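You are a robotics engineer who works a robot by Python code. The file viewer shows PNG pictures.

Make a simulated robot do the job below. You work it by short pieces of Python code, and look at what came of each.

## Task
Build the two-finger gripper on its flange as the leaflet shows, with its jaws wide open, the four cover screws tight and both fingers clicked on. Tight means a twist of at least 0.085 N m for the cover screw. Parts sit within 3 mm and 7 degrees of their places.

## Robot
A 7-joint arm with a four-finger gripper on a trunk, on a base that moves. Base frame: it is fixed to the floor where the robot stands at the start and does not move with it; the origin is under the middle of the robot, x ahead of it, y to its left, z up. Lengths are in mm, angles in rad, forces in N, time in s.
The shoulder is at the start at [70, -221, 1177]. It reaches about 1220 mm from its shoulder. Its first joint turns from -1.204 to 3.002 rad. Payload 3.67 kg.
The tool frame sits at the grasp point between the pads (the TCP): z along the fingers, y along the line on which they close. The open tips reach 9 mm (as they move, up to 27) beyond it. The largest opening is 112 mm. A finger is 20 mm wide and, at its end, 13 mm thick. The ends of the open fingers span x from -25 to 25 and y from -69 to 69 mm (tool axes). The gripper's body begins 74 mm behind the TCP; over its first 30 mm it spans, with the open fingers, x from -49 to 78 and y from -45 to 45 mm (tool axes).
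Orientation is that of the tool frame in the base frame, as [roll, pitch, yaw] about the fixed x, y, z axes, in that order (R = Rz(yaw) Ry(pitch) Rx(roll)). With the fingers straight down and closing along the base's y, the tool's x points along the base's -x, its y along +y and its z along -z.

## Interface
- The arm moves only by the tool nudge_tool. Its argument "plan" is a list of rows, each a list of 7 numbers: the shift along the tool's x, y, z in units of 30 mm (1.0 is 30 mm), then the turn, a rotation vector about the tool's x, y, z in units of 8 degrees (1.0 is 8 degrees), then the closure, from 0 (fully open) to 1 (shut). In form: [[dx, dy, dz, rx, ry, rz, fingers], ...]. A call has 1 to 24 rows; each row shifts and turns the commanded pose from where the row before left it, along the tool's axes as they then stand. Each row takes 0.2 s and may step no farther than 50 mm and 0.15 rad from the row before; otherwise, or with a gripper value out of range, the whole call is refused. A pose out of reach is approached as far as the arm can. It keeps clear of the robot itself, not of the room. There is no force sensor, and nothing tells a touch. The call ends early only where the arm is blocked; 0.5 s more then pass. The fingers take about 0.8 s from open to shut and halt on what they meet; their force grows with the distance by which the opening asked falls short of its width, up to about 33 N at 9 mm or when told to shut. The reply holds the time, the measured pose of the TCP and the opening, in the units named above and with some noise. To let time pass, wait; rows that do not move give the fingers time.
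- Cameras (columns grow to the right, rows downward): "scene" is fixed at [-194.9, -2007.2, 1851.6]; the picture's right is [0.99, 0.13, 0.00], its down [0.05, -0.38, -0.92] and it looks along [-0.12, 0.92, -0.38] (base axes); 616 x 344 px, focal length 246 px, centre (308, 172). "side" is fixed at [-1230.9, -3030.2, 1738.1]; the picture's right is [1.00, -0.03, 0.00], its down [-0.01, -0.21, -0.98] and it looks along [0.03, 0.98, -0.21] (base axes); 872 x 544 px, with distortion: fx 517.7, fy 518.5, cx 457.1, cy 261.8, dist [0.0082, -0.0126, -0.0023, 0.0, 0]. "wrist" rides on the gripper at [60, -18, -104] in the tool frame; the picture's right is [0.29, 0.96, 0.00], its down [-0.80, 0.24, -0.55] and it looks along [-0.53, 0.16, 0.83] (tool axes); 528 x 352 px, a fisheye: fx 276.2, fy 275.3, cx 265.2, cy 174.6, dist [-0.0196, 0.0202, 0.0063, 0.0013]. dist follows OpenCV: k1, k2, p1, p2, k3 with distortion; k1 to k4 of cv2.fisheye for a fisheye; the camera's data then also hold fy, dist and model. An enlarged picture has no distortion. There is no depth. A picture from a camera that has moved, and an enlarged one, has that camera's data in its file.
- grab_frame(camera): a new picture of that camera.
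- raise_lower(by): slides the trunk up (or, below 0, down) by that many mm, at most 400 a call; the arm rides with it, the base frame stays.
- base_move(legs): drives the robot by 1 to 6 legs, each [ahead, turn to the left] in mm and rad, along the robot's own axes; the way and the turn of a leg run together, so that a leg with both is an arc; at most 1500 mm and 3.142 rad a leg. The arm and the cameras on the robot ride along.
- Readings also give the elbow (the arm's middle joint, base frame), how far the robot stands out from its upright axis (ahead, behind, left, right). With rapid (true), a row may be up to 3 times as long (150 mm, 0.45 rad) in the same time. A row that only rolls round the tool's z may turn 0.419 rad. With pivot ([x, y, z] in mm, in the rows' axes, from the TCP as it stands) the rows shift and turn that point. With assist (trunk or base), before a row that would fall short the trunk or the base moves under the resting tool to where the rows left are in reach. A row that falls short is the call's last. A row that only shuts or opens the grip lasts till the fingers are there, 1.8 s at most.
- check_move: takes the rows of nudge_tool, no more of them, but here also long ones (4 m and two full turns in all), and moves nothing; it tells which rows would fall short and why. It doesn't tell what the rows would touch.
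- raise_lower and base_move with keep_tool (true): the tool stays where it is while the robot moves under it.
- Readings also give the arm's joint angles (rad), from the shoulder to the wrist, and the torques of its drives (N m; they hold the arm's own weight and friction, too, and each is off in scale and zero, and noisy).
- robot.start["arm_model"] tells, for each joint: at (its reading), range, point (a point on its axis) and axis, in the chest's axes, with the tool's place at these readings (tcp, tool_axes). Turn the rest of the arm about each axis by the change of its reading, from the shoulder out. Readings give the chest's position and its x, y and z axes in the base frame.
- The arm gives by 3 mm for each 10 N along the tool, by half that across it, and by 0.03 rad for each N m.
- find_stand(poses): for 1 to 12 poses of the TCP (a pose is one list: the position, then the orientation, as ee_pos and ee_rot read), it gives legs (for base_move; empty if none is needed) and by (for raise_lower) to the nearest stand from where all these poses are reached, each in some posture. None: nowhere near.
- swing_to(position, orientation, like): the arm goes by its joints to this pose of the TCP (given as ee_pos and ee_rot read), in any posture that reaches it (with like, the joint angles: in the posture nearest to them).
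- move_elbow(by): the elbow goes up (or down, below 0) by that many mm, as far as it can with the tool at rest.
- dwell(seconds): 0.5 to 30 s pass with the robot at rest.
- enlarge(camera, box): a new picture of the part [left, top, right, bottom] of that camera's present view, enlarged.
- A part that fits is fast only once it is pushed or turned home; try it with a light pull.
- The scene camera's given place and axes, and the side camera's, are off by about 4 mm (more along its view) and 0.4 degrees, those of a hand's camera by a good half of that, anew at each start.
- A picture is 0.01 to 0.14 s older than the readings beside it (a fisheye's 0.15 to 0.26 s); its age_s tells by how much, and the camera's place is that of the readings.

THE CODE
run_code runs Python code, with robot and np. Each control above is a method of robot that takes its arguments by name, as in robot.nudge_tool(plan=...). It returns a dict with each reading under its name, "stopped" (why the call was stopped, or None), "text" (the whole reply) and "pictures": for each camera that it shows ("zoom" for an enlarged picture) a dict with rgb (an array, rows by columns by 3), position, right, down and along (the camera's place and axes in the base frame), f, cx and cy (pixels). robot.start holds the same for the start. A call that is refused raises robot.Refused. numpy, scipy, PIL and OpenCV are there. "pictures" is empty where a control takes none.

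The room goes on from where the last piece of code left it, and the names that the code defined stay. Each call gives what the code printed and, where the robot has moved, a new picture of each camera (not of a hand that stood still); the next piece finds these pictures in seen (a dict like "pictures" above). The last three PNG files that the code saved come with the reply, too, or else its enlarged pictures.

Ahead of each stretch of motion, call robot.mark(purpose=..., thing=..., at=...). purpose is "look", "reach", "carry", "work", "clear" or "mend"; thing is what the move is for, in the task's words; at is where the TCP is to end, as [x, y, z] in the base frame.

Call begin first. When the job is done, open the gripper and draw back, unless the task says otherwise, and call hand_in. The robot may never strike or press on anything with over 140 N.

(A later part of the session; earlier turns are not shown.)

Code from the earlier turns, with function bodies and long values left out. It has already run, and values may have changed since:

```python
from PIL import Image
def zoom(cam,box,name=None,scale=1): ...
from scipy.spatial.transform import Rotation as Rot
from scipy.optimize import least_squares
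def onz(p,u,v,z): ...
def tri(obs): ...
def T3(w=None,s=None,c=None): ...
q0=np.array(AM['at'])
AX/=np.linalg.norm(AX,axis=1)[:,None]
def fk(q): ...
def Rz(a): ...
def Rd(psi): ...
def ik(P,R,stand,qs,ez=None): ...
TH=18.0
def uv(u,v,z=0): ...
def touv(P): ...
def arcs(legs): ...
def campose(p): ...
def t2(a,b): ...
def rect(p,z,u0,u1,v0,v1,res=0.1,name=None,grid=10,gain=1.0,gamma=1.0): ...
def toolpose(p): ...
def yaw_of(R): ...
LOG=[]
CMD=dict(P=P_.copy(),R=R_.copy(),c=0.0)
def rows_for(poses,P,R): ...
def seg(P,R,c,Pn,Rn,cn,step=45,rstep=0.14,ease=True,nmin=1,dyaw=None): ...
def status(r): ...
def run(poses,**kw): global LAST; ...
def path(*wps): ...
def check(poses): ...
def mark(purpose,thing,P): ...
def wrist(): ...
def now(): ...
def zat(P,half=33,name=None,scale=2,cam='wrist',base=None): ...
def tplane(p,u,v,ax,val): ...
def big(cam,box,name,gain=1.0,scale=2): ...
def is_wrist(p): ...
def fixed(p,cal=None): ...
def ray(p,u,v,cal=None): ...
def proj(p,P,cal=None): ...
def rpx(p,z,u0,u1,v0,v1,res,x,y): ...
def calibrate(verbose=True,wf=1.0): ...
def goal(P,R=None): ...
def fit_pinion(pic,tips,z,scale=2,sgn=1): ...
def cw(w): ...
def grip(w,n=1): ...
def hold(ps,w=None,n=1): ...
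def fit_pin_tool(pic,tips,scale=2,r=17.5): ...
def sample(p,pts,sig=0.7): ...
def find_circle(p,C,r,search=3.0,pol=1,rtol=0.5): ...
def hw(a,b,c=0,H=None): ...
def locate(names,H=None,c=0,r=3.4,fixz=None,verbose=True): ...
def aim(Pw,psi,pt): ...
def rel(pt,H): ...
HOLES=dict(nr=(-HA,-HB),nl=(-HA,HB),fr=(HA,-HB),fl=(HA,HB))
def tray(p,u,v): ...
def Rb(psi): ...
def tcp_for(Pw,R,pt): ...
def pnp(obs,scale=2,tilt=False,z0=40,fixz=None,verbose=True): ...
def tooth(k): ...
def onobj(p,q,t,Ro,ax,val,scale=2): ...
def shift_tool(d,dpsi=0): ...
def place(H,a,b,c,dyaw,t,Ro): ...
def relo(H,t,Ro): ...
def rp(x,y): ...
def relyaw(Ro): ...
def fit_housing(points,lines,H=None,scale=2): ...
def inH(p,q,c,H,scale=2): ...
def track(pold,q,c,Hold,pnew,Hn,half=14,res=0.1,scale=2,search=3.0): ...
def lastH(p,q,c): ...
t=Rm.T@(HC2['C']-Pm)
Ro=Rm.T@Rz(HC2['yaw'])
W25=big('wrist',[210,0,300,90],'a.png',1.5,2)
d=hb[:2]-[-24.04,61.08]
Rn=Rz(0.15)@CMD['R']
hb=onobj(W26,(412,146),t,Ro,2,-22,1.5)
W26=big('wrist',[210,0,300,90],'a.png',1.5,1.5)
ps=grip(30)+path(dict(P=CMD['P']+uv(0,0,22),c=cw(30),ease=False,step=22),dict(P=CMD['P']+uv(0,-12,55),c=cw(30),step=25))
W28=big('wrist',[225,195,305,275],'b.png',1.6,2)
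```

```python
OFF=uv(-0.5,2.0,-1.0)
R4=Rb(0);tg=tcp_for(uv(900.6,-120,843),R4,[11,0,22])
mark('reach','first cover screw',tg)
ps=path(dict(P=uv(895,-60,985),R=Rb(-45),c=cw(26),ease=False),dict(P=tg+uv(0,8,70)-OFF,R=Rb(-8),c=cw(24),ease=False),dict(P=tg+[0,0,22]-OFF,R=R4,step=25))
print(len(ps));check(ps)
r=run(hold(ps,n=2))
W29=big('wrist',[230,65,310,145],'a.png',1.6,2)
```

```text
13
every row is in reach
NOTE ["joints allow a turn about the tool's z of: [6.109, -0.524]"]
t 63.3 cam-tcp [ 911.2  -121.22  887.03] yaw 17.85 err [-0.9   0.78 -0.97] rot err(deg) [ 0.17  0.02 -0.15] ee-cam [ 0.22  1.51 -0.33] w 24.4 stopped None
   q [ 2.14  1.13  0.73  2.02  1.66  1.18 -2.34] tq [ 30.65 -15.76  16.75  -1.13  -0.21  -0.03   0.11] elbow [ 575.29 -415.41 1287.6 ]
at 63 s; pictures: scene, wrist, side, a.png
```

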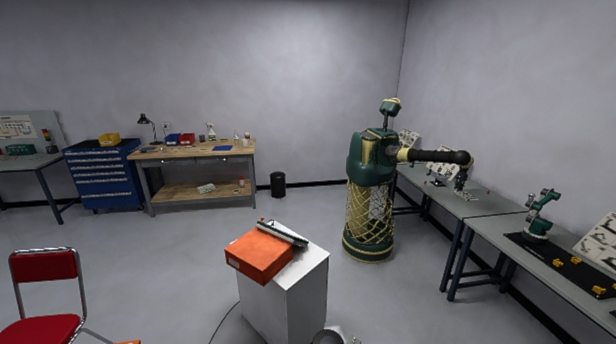

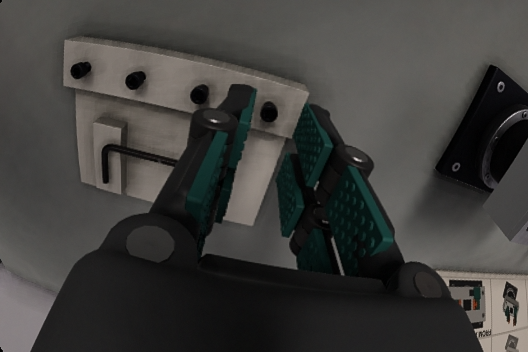

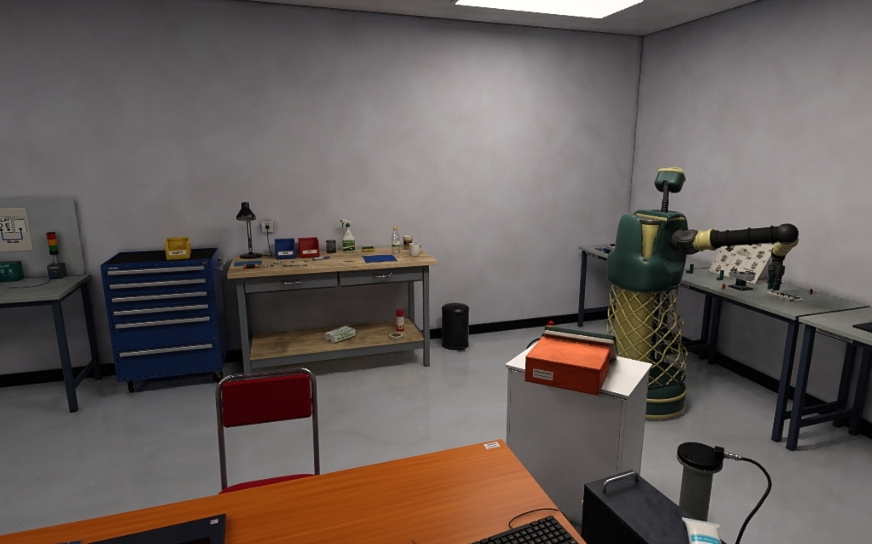

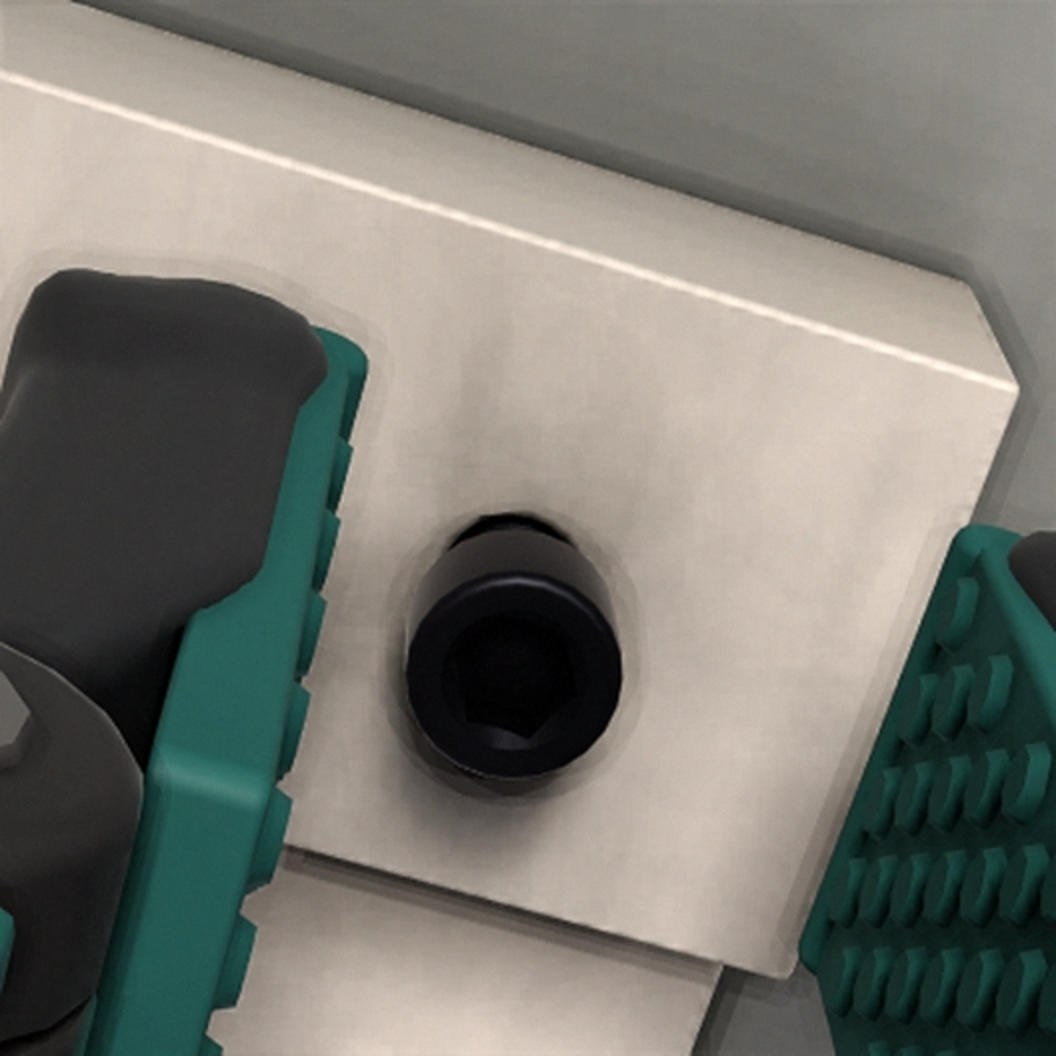

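```python
P,e=tri([(W28,382/2,475/2),(W29,514/2,676/2)]);print(touv(P),e)
for z in (841,843,845):
    pts=[onz(W29,u/2,v/2,z) for u,v in [(406,672),(622,672),(514,573),(514,777)]]
    print(z,np.linalg.norm(pts[0]-pts[1]),np.linalg.norm(pts[2]-pts[3]),touv(np.mean(pts,0)))
W29b=big('wrist',[60,40,220,130],'a.png',1.8,2)
print('block corner top/bottom',tri([(W28,293/2,235/2),(W29,1019/2,388/2)]),tri([(W28,301/2,130/2),(W29,967/2,282/2)]))
```

```text
[ 902.91 -122.44  846.97] [0.33, 0.33]
841 10.208419036144141 10.087247336534624 [ 904.65 -121.67  841.  ]
843 10.07248334271151 9.952925170030337 [ 903.92 -121.93  843.  ]
845 9.936547649278792 9.818603003526048 [ 903.2  -122.18  845.  ]
block corner top/bottom (array([875.5 , 177.08, 835.01]), [0.49, 0.49]) (array([875.46, 176.87, 817.42]), [0.58, 0.58])
at 63 s; pictures: a.png
```

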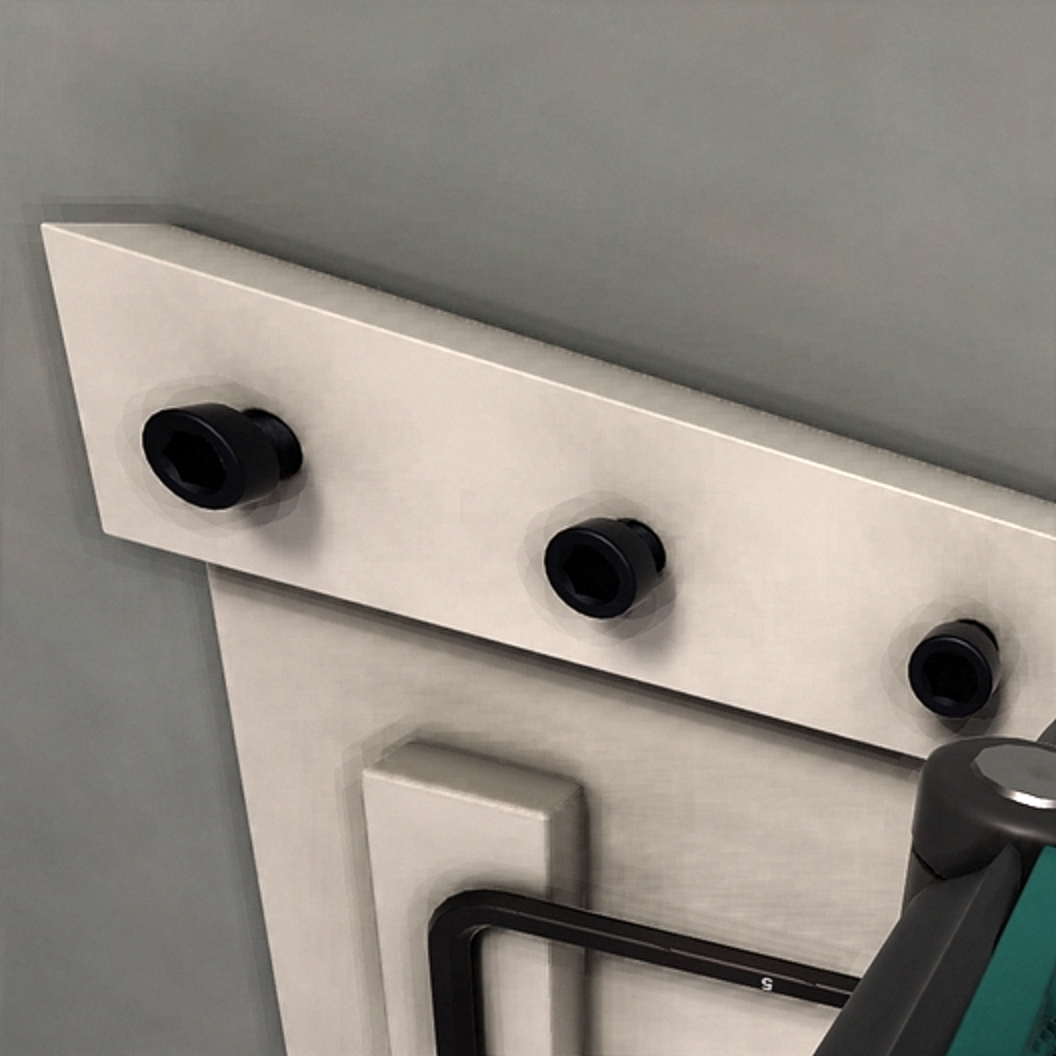

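```python
ZS=846.2
SCR=[onz(W29,514/2,676/2,ZS)]+[onz(W29b,u/2,v/2,ZS) for u,v in [(950,677),(588,571),(190,462)]]
print([touv(s) for s in SCR])
g=aim(SCR[0],TH,[11,0,22])
r=run(hold(hold(path(dict(**g,step=10,c=cw(20)))),0))
W30=big('wrist',[235,80,305,150],'a.png',2.0,2)
```

```text
[array([ 902.83, -122.31,  846.2 ]), array([ 902.35, -162.95,  846.2 ]), array([ 901.57, -203.8 ,  846.2 ]), array([ 901.61, -244.59,  846.2 ])]
NOTE ["joints allow a turn about the tool's z of: [6.109, -0.524]"]
t 64.4 cam-tcp [ 915.34 -121.42  866.5 ] yaw 18.34 err [ 0.6   1.74 -2.67] rot err(deg) [0.39 0.12 0.19] ee-cam [-0.28  0.64  1.4 ] w 9.7 stopped None
   q [ 2.11  1.11  0.72  2.    1.65  1.15 -2.35] tq [ 30.15 -15.04  16.68  -1.2   -0.23  -0.02   0.13] elbow [ 584.02 -411.2  1284.3 ]
at 64 s; pictures: scene, wrist, side, a.png
```

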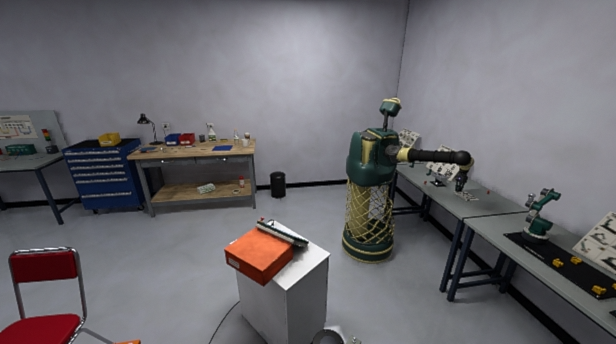

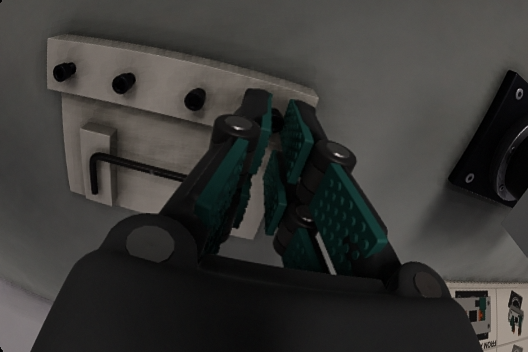

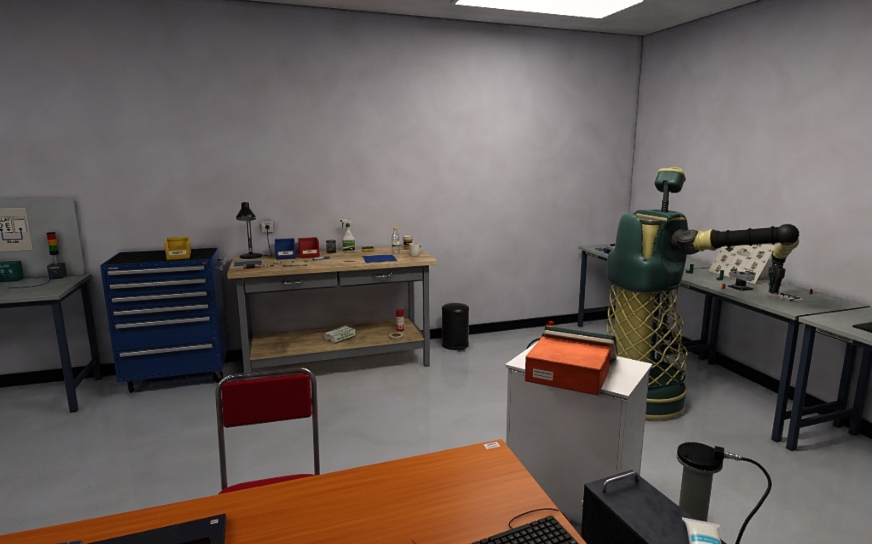

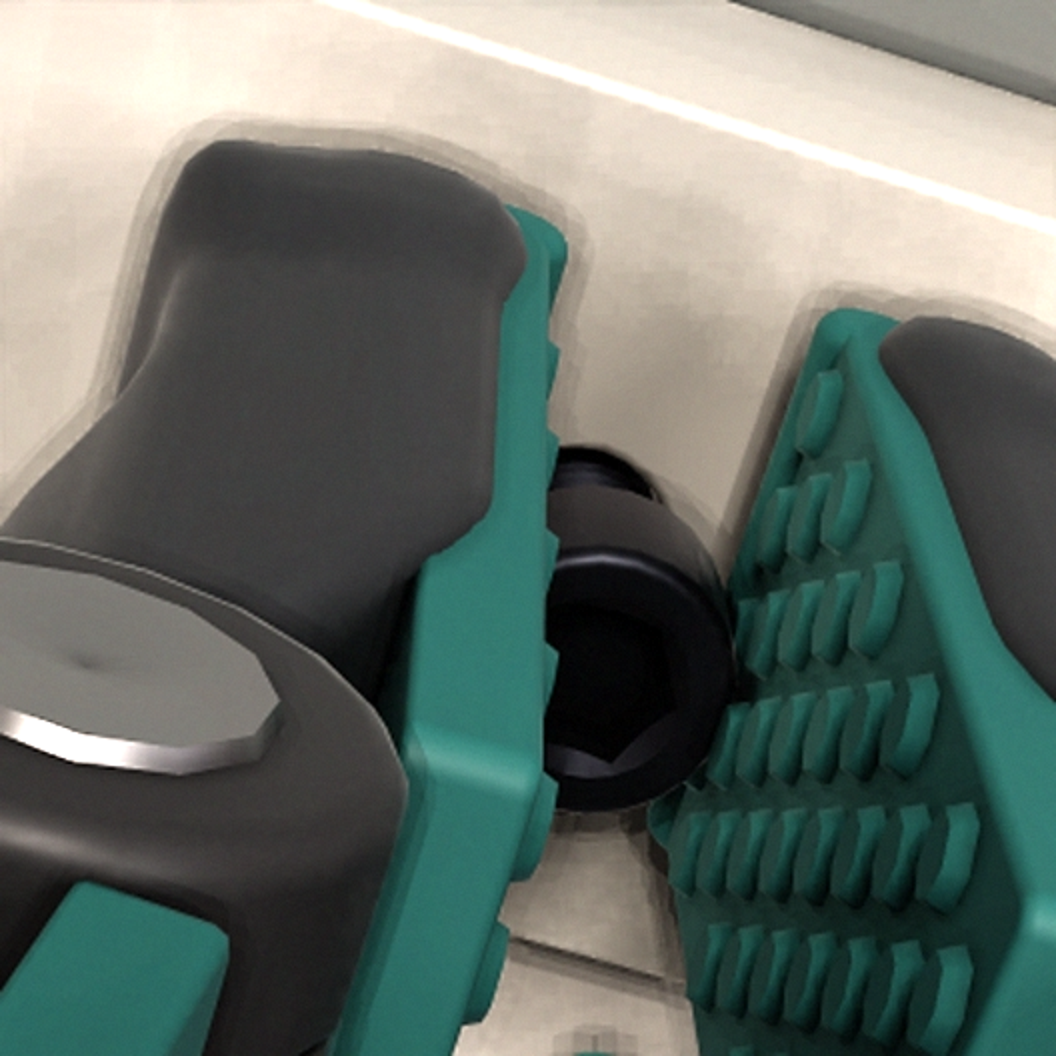

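```python
print(tplane(W30,592/2,680/2,1,0.2),tplane(W30,592/2,680/2,2,22))
HOUS=dict(C=uv(865.4,88.6,916.1),yaw=17.3)
Rh=Rb(48);tg=tcp_for(hw(-24,-61,4+9),Rh,[11.5,0,46])
mark('carry','first cover screw',tg-[0,0,25])
P0=CMD['P']
ps=path(dict(P=P0+[0,0,24],step=12,ease=False),dict(P=P0+uv(-5,15,95),R=Rb(14),step=40,ease=False),dict(P=tg+uv(8,-25,16)-OFF,R=Rb(44),ease=False),dict(P=tg-OFF,R=Rh,step=16))
print(len(ps));check(ps)
r=run(hold(ps,n=2))
W31=big('wrist',[235,80,305,150],'a.png',2.0,2)
```

```text
[11.72  0.2  20.34] [11.06  0.46 22.  ]
10
every row is in reach
NOTE ["joints allow a turn about the tool's z of: [6.283, -0.175]"]
t 67.1 cam-tcp [850.31  34.45 974.23] yaw 65.75 err [ 1.46  0.   -1.87] rot err(deg) [ 0.24 -0.2  -0.25] ee-cam [-0.73  0.84 -0.63] w 9.7 stopped None
   q [ 2.2   0.96  0.87  2.23  1.75  1.23 -2.83] tq [ 31.45 -12.74  15.65  -2.74  -0.1   -0.1    0.07] elbow [ 630.43 -363.5  1347.5 ]
at 67 s; pictures: scene, wrist, side, a.png
```

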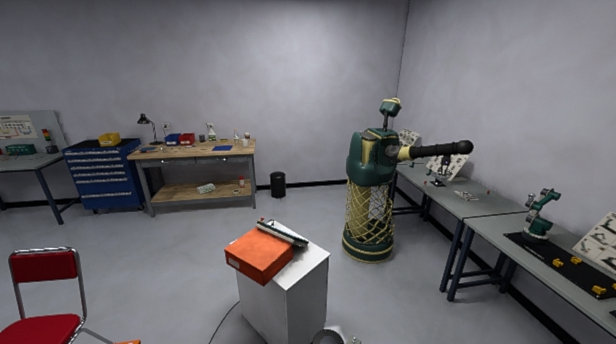

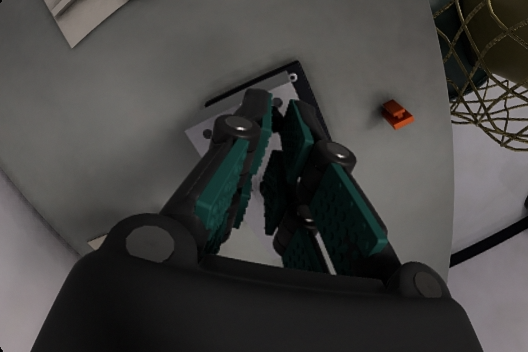

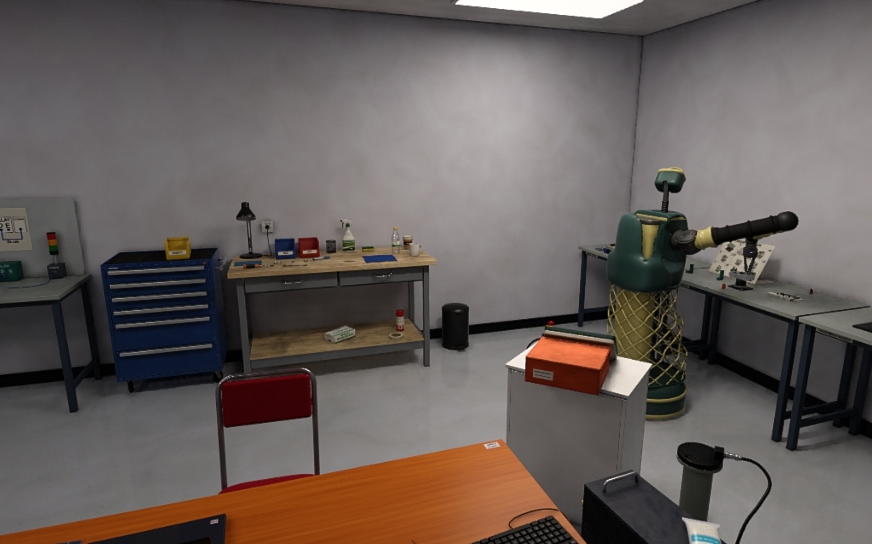

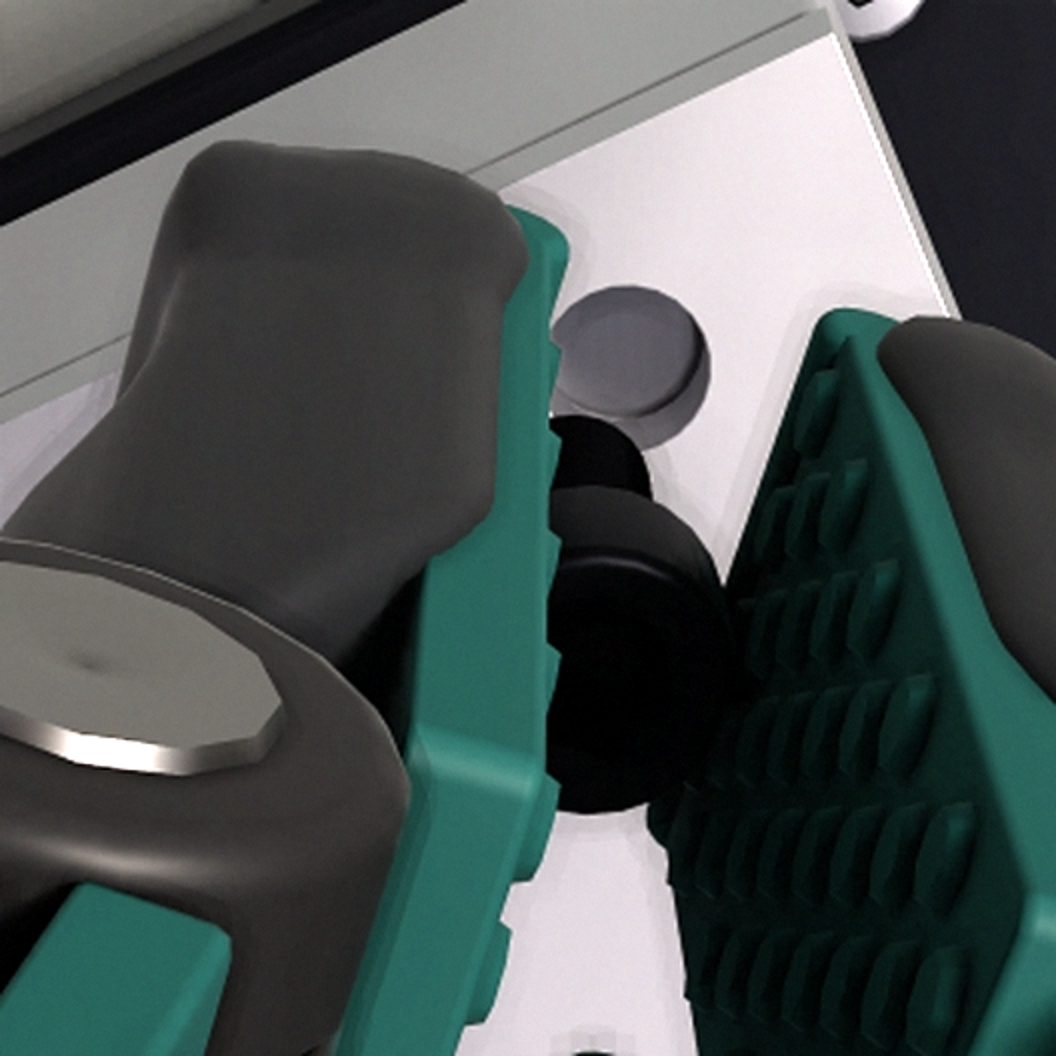

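```python
def circ_fit_tool(p,pts,r,scale=2,fixy=None,fixz=None,x0=(12,0,22)):
    """centre (tool frame) of a level circle of radius r, from points on its outline"""
    def f(x):
        res=[np.linalg.norm(tplane(p,u/scale,v/scale,2,x[2])[:2]-x[:2])-r for u,v in pts]
        if fixy is not None: res.append((x[1]-fixy)*3)
        if fixz is not None: res.append((x[2]-fixz)*3)
        return res
    s=least_squares(f,x0);return s.x,np.round(s.fun,2)
top=[(592,813),(640,803),(690,770),(737,678)]
print('head top',circ_fit_tool(W30,top+[(600,548),(680,578)],5,fixy=0.2))
hb=[(560,491),(590,487),(640,496),(690,530),(718,578)]
for z in (26,27,28): print('head bottom',circ_fit_tool(W31,hb,5,fixz=z))
tp=[(552,418),(575,414),(610,424),(635,446),(649,480)]
for z in (36,38,40,42,44): print('tip',circ_fit_tool(W31,tp,3,fixz=z))
H9=locate(['nr','fr'],c=4,r=3.5);rel([11.6,0.2,27],H9)
P,R=now();S=zat(P+R@[11,0,35],8,'a.png',1.0,cam='side');print(S['f'],np.linalg.norm(S['position']-P))
```

```text
head top (array([11.14,  0.21, 21.44]), array([-0.08, -0.06, -0.06,  0.2 , -0.13, -0.1 ,  0.02]))
head bottom (array([11.45,  0.19, 26.  ]), array([-0.04,  0.01,  0.04,  0.01, -0.03,  0.  ]))
head bottom (array([11.11,  0.35, 27.  ]), array([-0.04,  0.01,  0.03,  0.  , -0.02,  0.  ]))
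head bottom (array([10.77,  0.51, 28.  ]), array([-0.03,  0.01,  0.03,  0.  , -0.02,  0.  ]))
tip (array([12.43, -0.35, 36.  ]), array([-0.04,  0.03,  0.01, -0.01, -0.01,  0.  ]))
tip (array([11.79, -0.06, 38.  ]), array([-0.03,  0.03,  0.01, -0.01, -0.  ,  0.  ]))
tip (array([11.15,  0.23, 40.  ]), array([-0.02,  0.03, -0.  , -0.01,  0.01,  0.  ]))
tip (array([10.5 ,  0.52, 42.  ]), array([-0.01,  0.03, -0.01, -0.02,  0.02, -0.  ]))
tip (array([ 9.86,  0.8 , 44.  ]), array([-0.  ,  0.03, -0.02, -0.02,  0.03, -0.  ]))
   nr [840.49  27.75 920.1 ] 3.55 0.021
   fr [888.55  27.02 920.1 ] 3.51 0.02
housing [865.4   88.3  916.33] 17.12 res 0.005
in housing frame [-21.98 -62.54  30.84] dyaw 48.63
7791.7 3969.9573883104295
at 67 s; pictures: a.png
```

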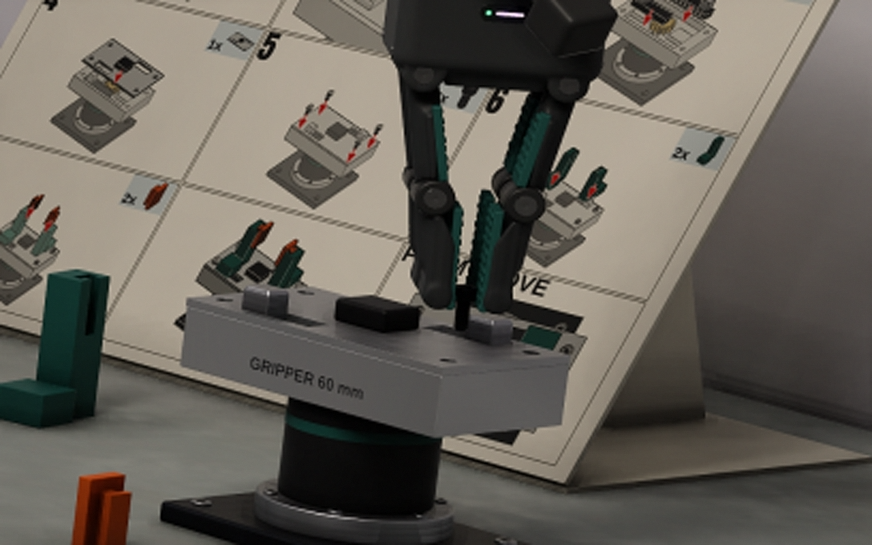

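```python
TIP=np.array([11.25,0.2,39.5])
g=aim(hw(-24,-61,4+1.8,H9),yaw_of(now()[1]),TIP)
r=run(hold(path(dict(**g,step=7)),n=2))
H9=locate(['fr'],H=H9,c=4,r=3.5) if False else H9
def hole_now(name,H,c=4,r=3.5):
    pw=wrist();C=hw(*HOLES[name],c,H);z=zat(C,30,base=pw);C2,rr,e=find_circle(z,C,r,search=3);print(name,touv(C2),round(rr,2),round(e,3));return C2
W32=big('wrist',[235,80,305,150],'a.png',2.0,2)
H10=locate(['nr','fr'],c=4,r=3.5);rel(TIP,H10);
```

```text
NOTE ["joints allow a turn about the tool's z of: [6.283, -0.175]"]
t 68.1 cam-tcp [845.9   35.56 960.05] yaw 65.76 err [-0.68 -0.15 -3.5 ] rot err(deg) [ 0.06 -0.19 -0.24] ee-cam [-0.89 -0.78  2.05] w 9.7 stopped None
   q [ 2.19  0.96  0.86  2.24  1.73  1.22 -2.82] tq [ 30.93 -12.44  15.59  -2.46  -0.13  -0.03   0.09] elbow [ 632.68 -364.34 1343.8 ]
   nr [838.04  32.84 920.1 ] 3.55 0.143
   fr [887.25  26.44 920.1 ] 3.46 0.02
housing [869.1   88.43 920.76] 10.59 res 0.093
in housing frame [-22.66 -64.48  -0.24] dyaw 55.17
at 68 s; pictures: scene, wrist, side, a.png
```

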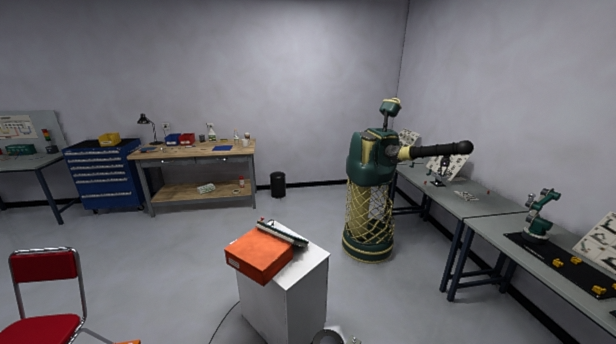

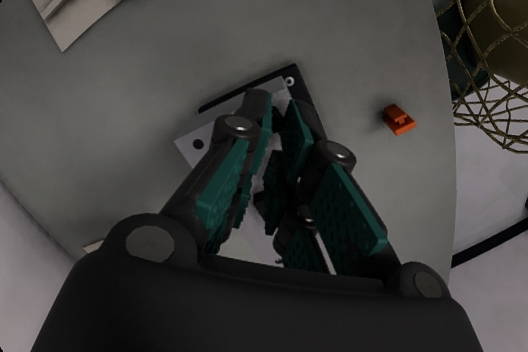

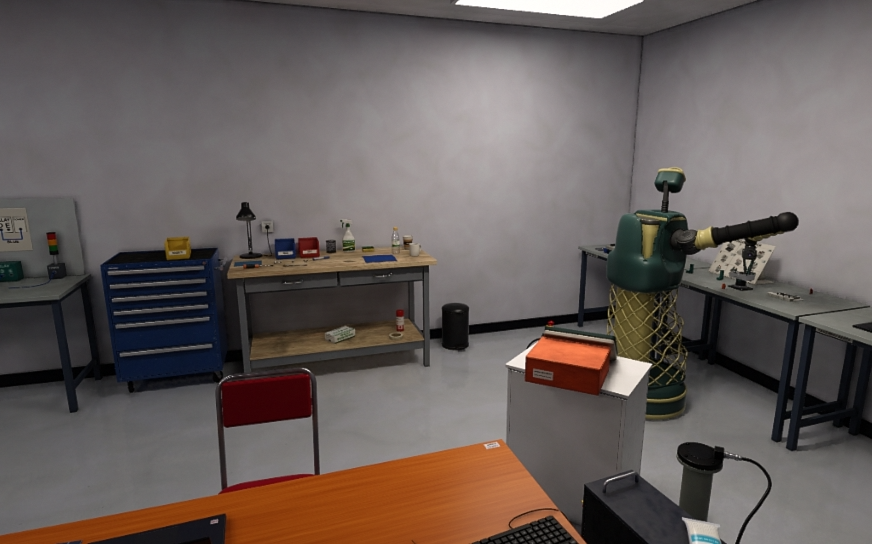

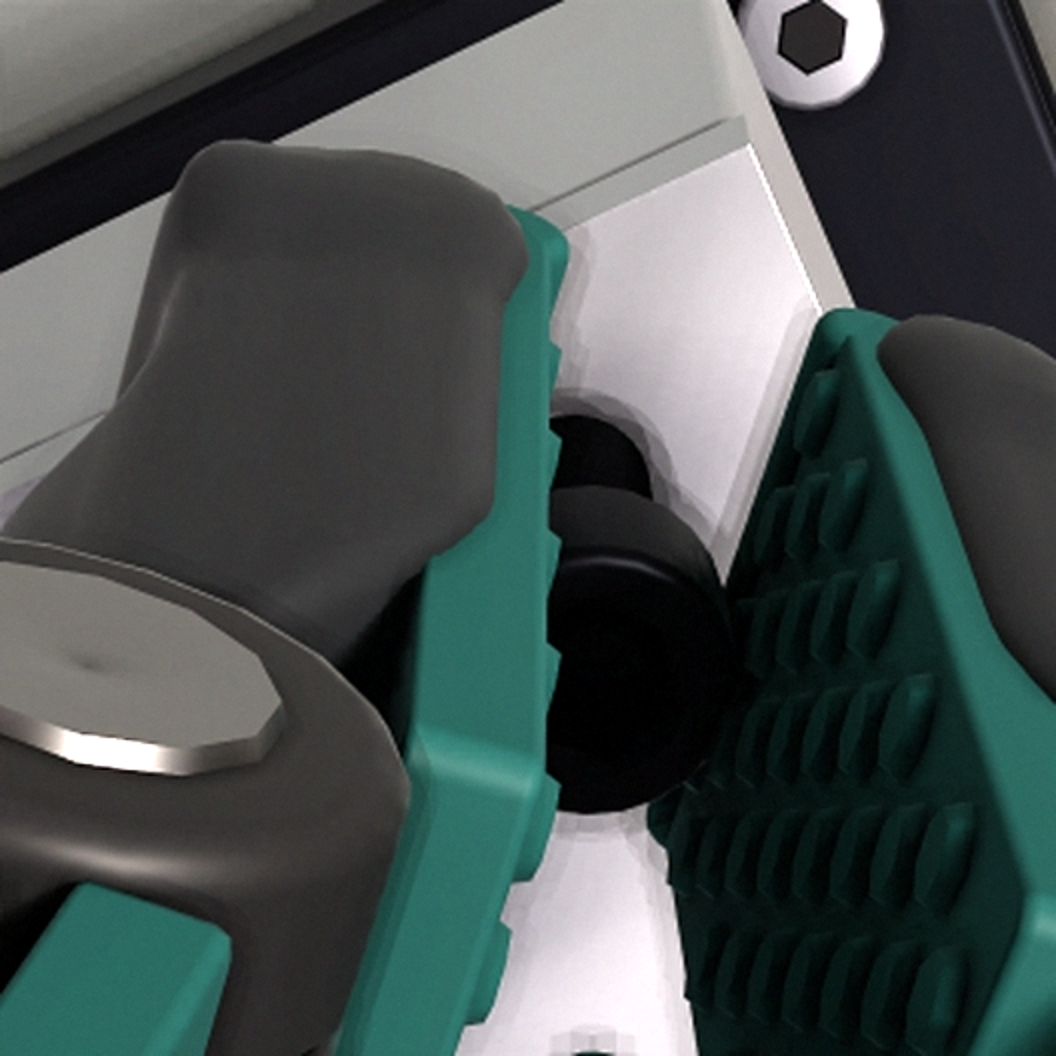

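```python
cr=inH(W31,(834,34),4,H9);print(cr)
def hole_obs(name,H=None,c=4,r=3.5):
    pw=wrist();C=hw(*HOLES[name],c,H);z=zat(C,30,base=pw);C2,rr,e=find_circle(z,C,r,search=4.5)
    if e>0.06 or abs(rr-r)>0.2: print('doubtful hole',name,rr,e)
    return (z,tuple(2*proj(z,C2)),np.array([*HOLES[name],c],float))
H10=fit_housing([(W32,(750,144),cr),hole_obs('fr')],[]);rel(TIP,H10)
Image.new('RGB',(8,8)).save('a.png')
```

```text
[-36.94 -69.91   4.  ]
housing [864.83  88.33 914.4 ] 17.26 res [ 0. -0.  0. -0.]
in housing frame [-25.73 -61.26   6.12] dyaw 48.50
at 68 s; pictures: a.png
```

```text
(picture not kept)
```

```python
g=aim(hw(-24,-61,4+1.5,H10),yaw_of(now()[1]),TIP)
r=run(hold(path(dict(**g)),n=2))
def corner_track(pold,q,Hold,X,half=4,c=4):
    pw=wrist();z=zat(hw(*X,Hold),30,base=pw)
    q2,m=track(pold,q,c,Hold,z,Hold,half,search=5)
    if m<0.9: print('weak match',m)
    return (z,q2,X)
W33=big('wrist',[235,80,305,150],'a.png',2.0,1.5)
H11=fit_housing([corner_track(W32,(750,144),H10,cr,3),hole_obs('fr')],[]);rel(TIP,H11);
```

```text
NOTE ["joints allow a turn about the tool's z of: [6.283, -0.175]"]
t 68.8 cam-tcp [847.82  36.77 960.59] yaw 65.82 err [-0.49  0.83 -2.35] rot err(deg) [ 0.2  -0.19 -0.18] ee-cam [1.22 0.38 0.91] w 9.7 stopped None
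   q [ 2.18  0.95  0.86  2.23  1.73  1.22 -2.82] tq [ 31.58 -12.13  15.47  -2.31  -0.21  -0.07   0.12] elbow [ 629.88 -362.27 1345.  ]
housing [865.34  89.98 915.02] 17.31 res [-0.  0. -0.  0.]
in housing frame [-24.36 -61.57   6.02] dyaw 48.51
at 69 s; pictures: scene, wrist, side, a.png
```

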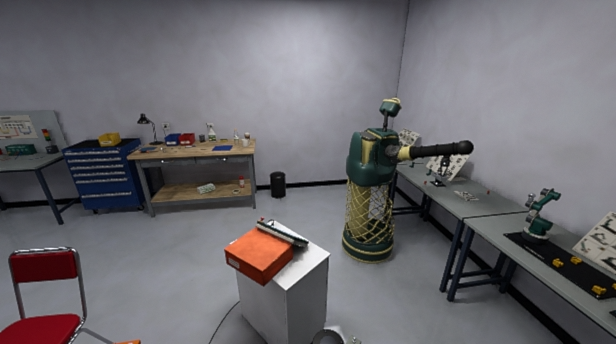

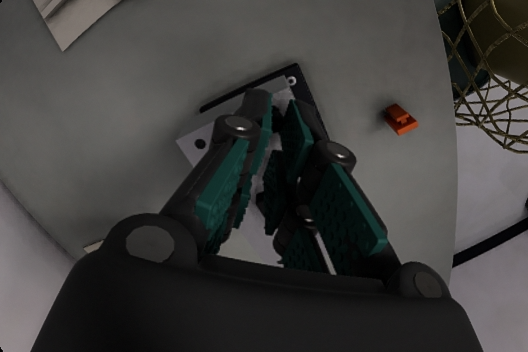

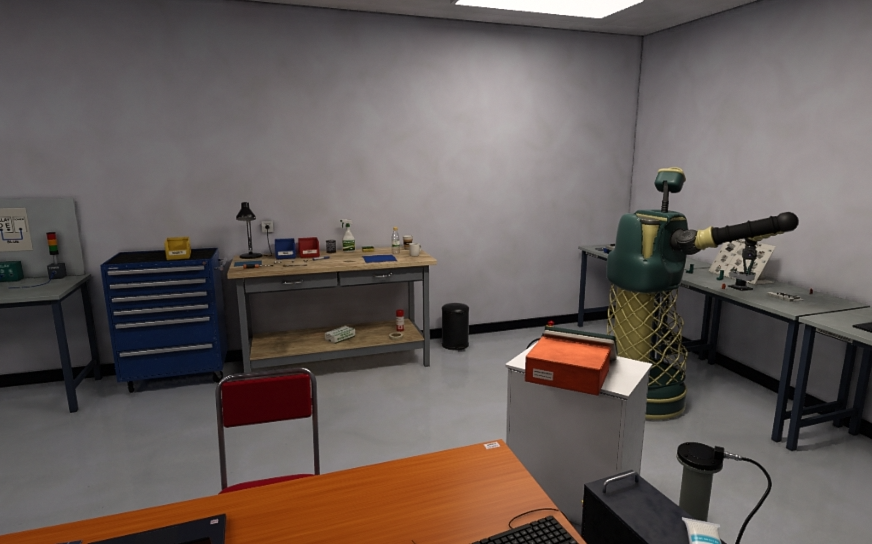

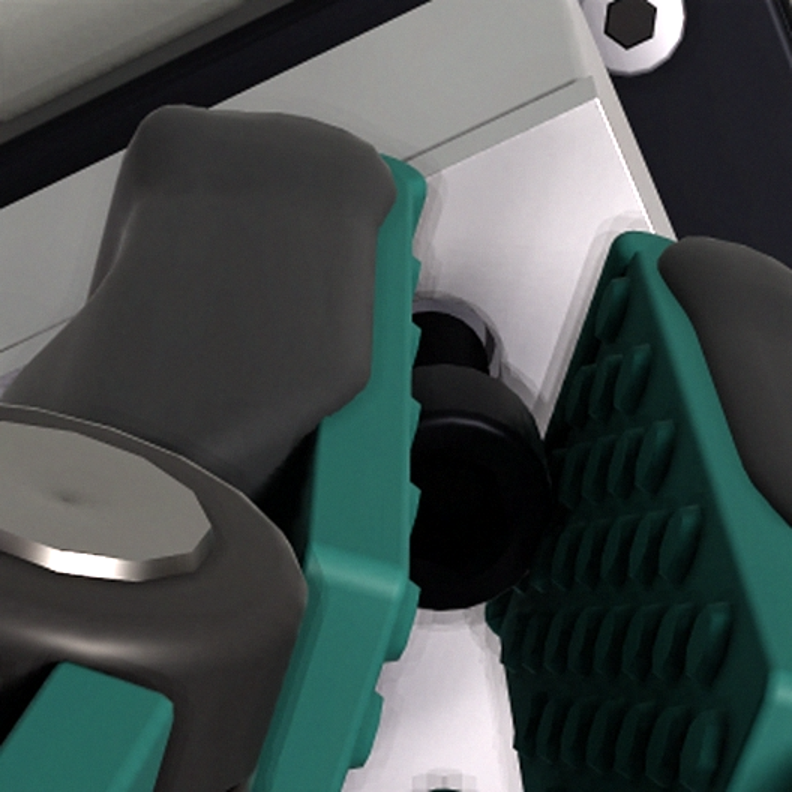

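```python
P0=CMD['P']+uv(0.35,0.55,0)
r=run(hold(path(dict(P=P0+[0,0,-0.5]),dict(P=P0+[0,0,-8],step=2.5,ease=False)),n=2))
W34=big('wrist',[235,80,305,150],'a.png',2.0,1.5)
H11=fit_housing([corner_track(W32,(750,144),H10,cr,3),hole_obs('fr')],[]);rel(TIP,H11);
```

```text
NOTE ["joints allow a turn about the tool's z of: [6.283, -0.175]"]
t 70.1 cam-tcp [847.63  36.73 953.44] yaw 65.75 err [-1.03  0.24 -1.5 ] rot err(deg) [ 0.15 -0.2  -0.25] ee-cam [ 0.55  0.39 -0.44] w 9.7 stopped None
   q [ 2.17  0.95  0.85  2.23  1.72  1.2  -2.81] tq [ 30.7  -12.4   15.59  -1.84  -0.05  -0.03   0.11] elbow [ 634.83 -360.31 1340.8 ]
housing [864.93  88.52 915.87] 17.61 res [ 0. -0. -0. -0.]
in housing frame [-24.47 -60.06  -1.98] dyaw 48.14
at 70 s; pictures: scene, wrist, side, a.png
```

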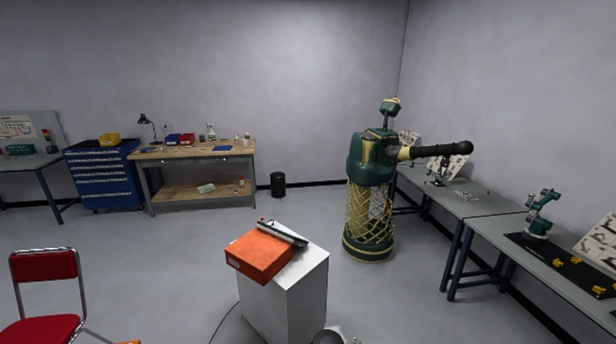

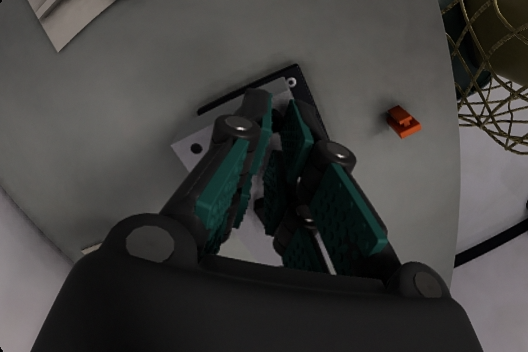

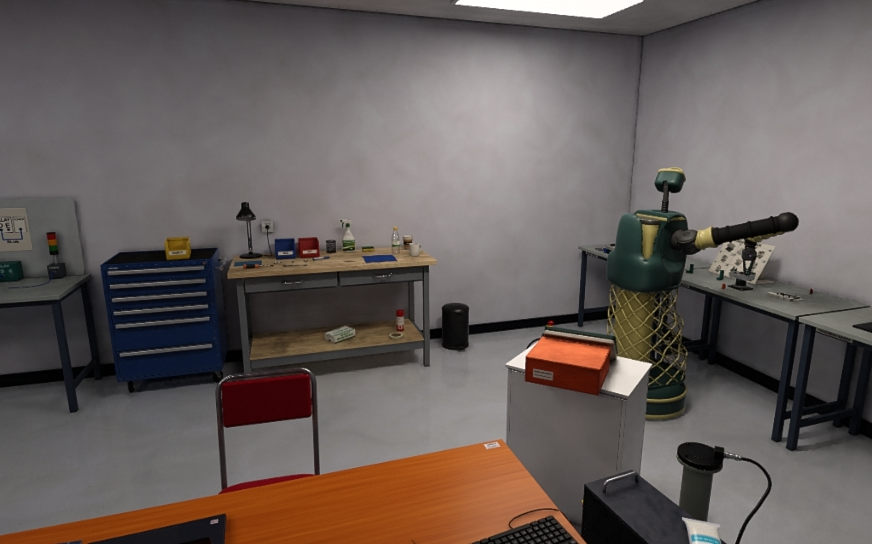

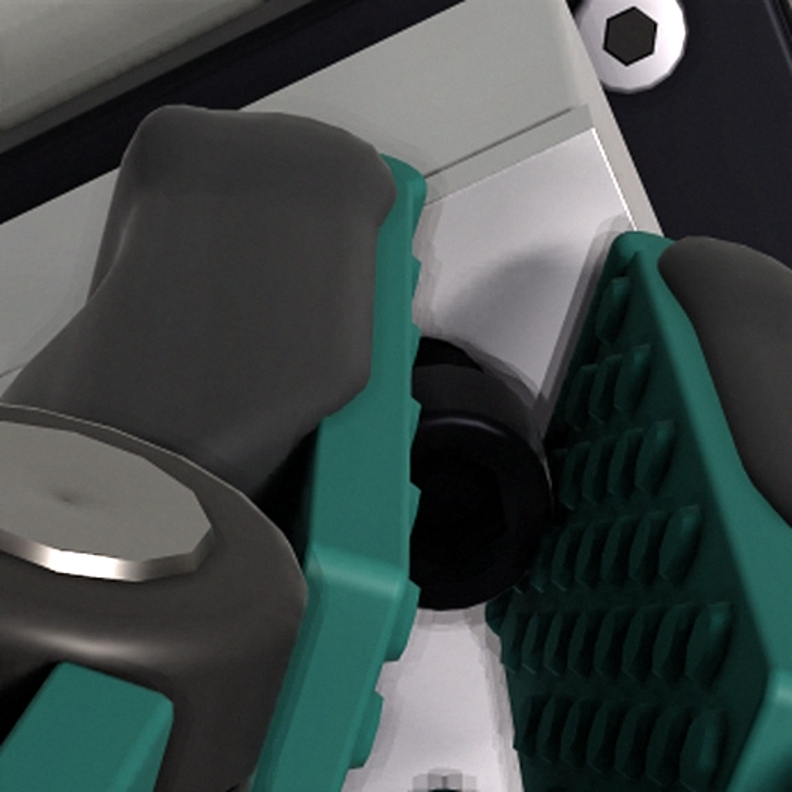

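```python
P0=CMD['P']+uv(0.35,-0.75,0)
r=run(hold(path(dict(P=P0+[0,0,-1]),dict(P=P0+[0,0,-4.5],step=1.8,ease=False)),n=2))
W35=big('wrist',[235,80,305,150],'a.png',2.0,1.5)
H11=fit_housing([corner_track(W32,(750,144),H10,cr,3),hole_obs('fr')],[]);rel(TIP,H11);
```

```text
NOTE ["joints allow a turn about the tool's z of: [6.283, -0.175]"]
t 71.2 cam-tcp [848.2   36.75 950.64] yaw 65.76 err [-0.81  1.02  0.2 ] rot err(deg) [ 0.14 -0.22 -0.24] ee-cam [0.24 0.17 0.56] w 9.8 stopped None
   q [ 2.17  0.95  0.85  2.23  1.71  1.2  -2.81] tq [ 28.25 -12.54  13.57  -0.12   0.51  -0.4    0.13] elbow [ 634.66 -363.41 1341.6 ]
housing [864.41  89.12 916.09] 18.03 res [-0.  0. -0.  0.]
in housing frame [-23.8  -60.45  -5.  ] dyaw 47.73
at 71 s; pictures: scene, wrist, side, a.png
```

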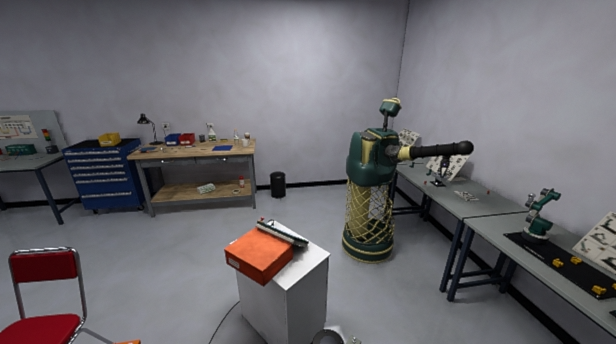

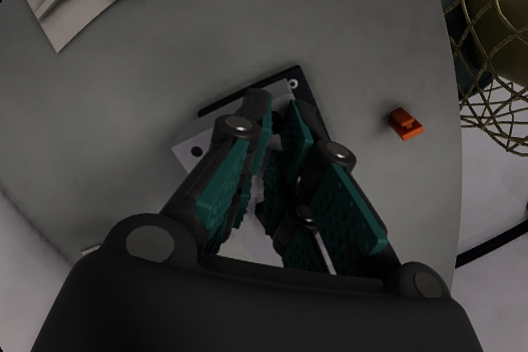

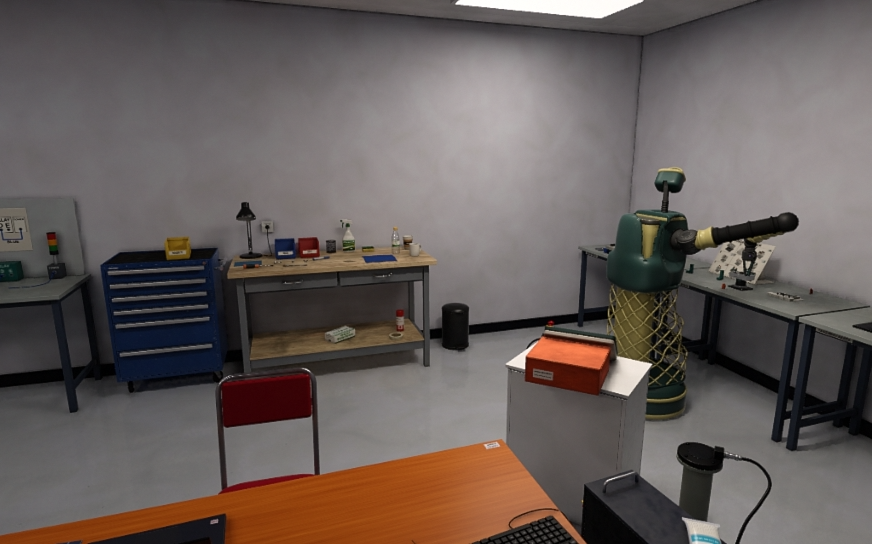

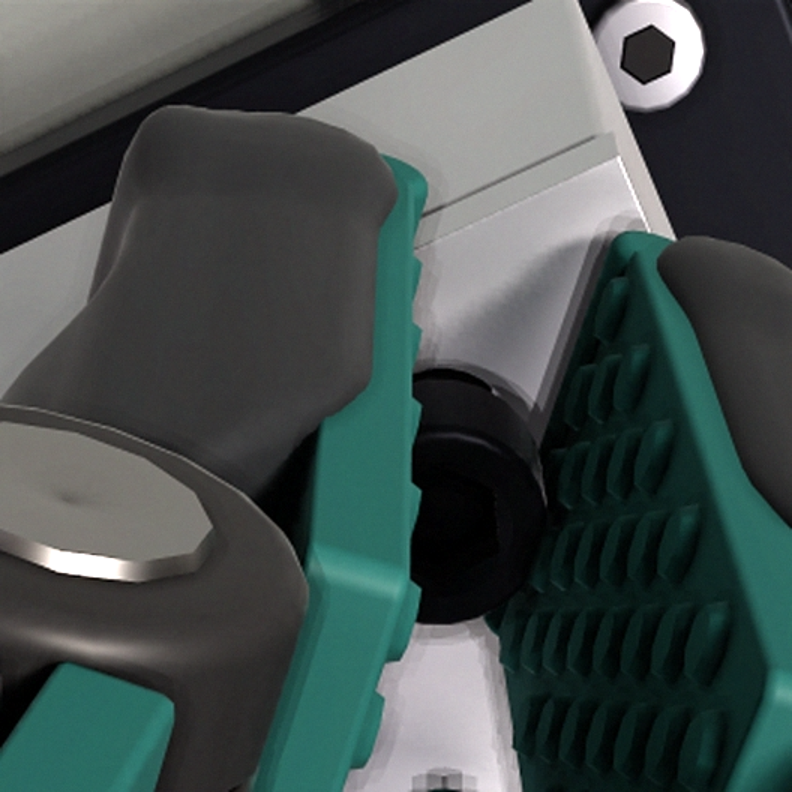

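```python
def jac(q,pt=(0,0,0)):
    p,R,pts=fk(q);p=p+R@np.array(pt,float);Rj=np.eye(3);J=[]
    for i in range(7):
        ax=Rj@AX[i];J.append(np.r_[np.cross(ax,p-pts[i])/1000,ax]);Rj=Rj@Rot.from_rotvec(AX[i]*(q[i]-q0[i])).as_matrix()
    return np.array(J)
SIG=np.array([0.6,0.4,0.4,0.25,0.07,0.06,0.035])
HEAD=np.degrees(0.3445)
def wrench(l,base,pt=(11,0,27),only_z_moment=True):
    """force of the tool on the work (bench axes) and clockwise twist, from torques against a free baseline"""
    J=jac(l['q'],pt);d=l['tq']-base
    A=J[:,[0,1,2,5]];x=np.linalg.lstsq(A/SIG[:,None],d/SIG,rcond=None)[0]
    return touv(Rz(HEAD)@x[:3]),-x[3],(d-A@x)/SIG
base=np.mean([l['tq'] for l in LOG[-4:-1]],0)
print(wrench(LOG[-1],base))
H11=fit_housing([(W35,(619/.75,157/.75),cr),hole_obs('fr')],[]);rel(TIP,H11)
print(circ_fit_tool(W35,[(445,623),(480,616),(520,585),(546,525)],5,scale=1.5,fixz=21.3),circ_fit_tool(W34,[(445,610),(482,603),(522,574),(552,510)],5,scale=1.5,fixz=21.3))
P,R=now();S=zat(P+R@[11,0,35],8,'a.png',1.2,cam='side')
W35b=big('wrist',[255,100,295,140],'b.png',4,1.5)
```

```text
(array([-2.16,  2.2 , -5.28]), np.float64(-0.012527877637067702), array([ 0.57,  0.74, -0.26,  0.51, -0.23, -0.16,  0.05]))
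housing [865.25  89.39 916.35] 17.13 res [-0.  0. -0. -0.]
in housing frame [-23.68 -61.1   -5.26] dyaw 48.63
(array([10.57,  0.26, 21.3 ]), array([-0.02,  0.06, -0.05,  0.02, -0.  ])) (array([11.32,  0.28, 21.3 ]), array([ 0.01,  0.04, -0.07,  0.04, -0.  ]))
at 71 s; pictures: a.png, b.png
```

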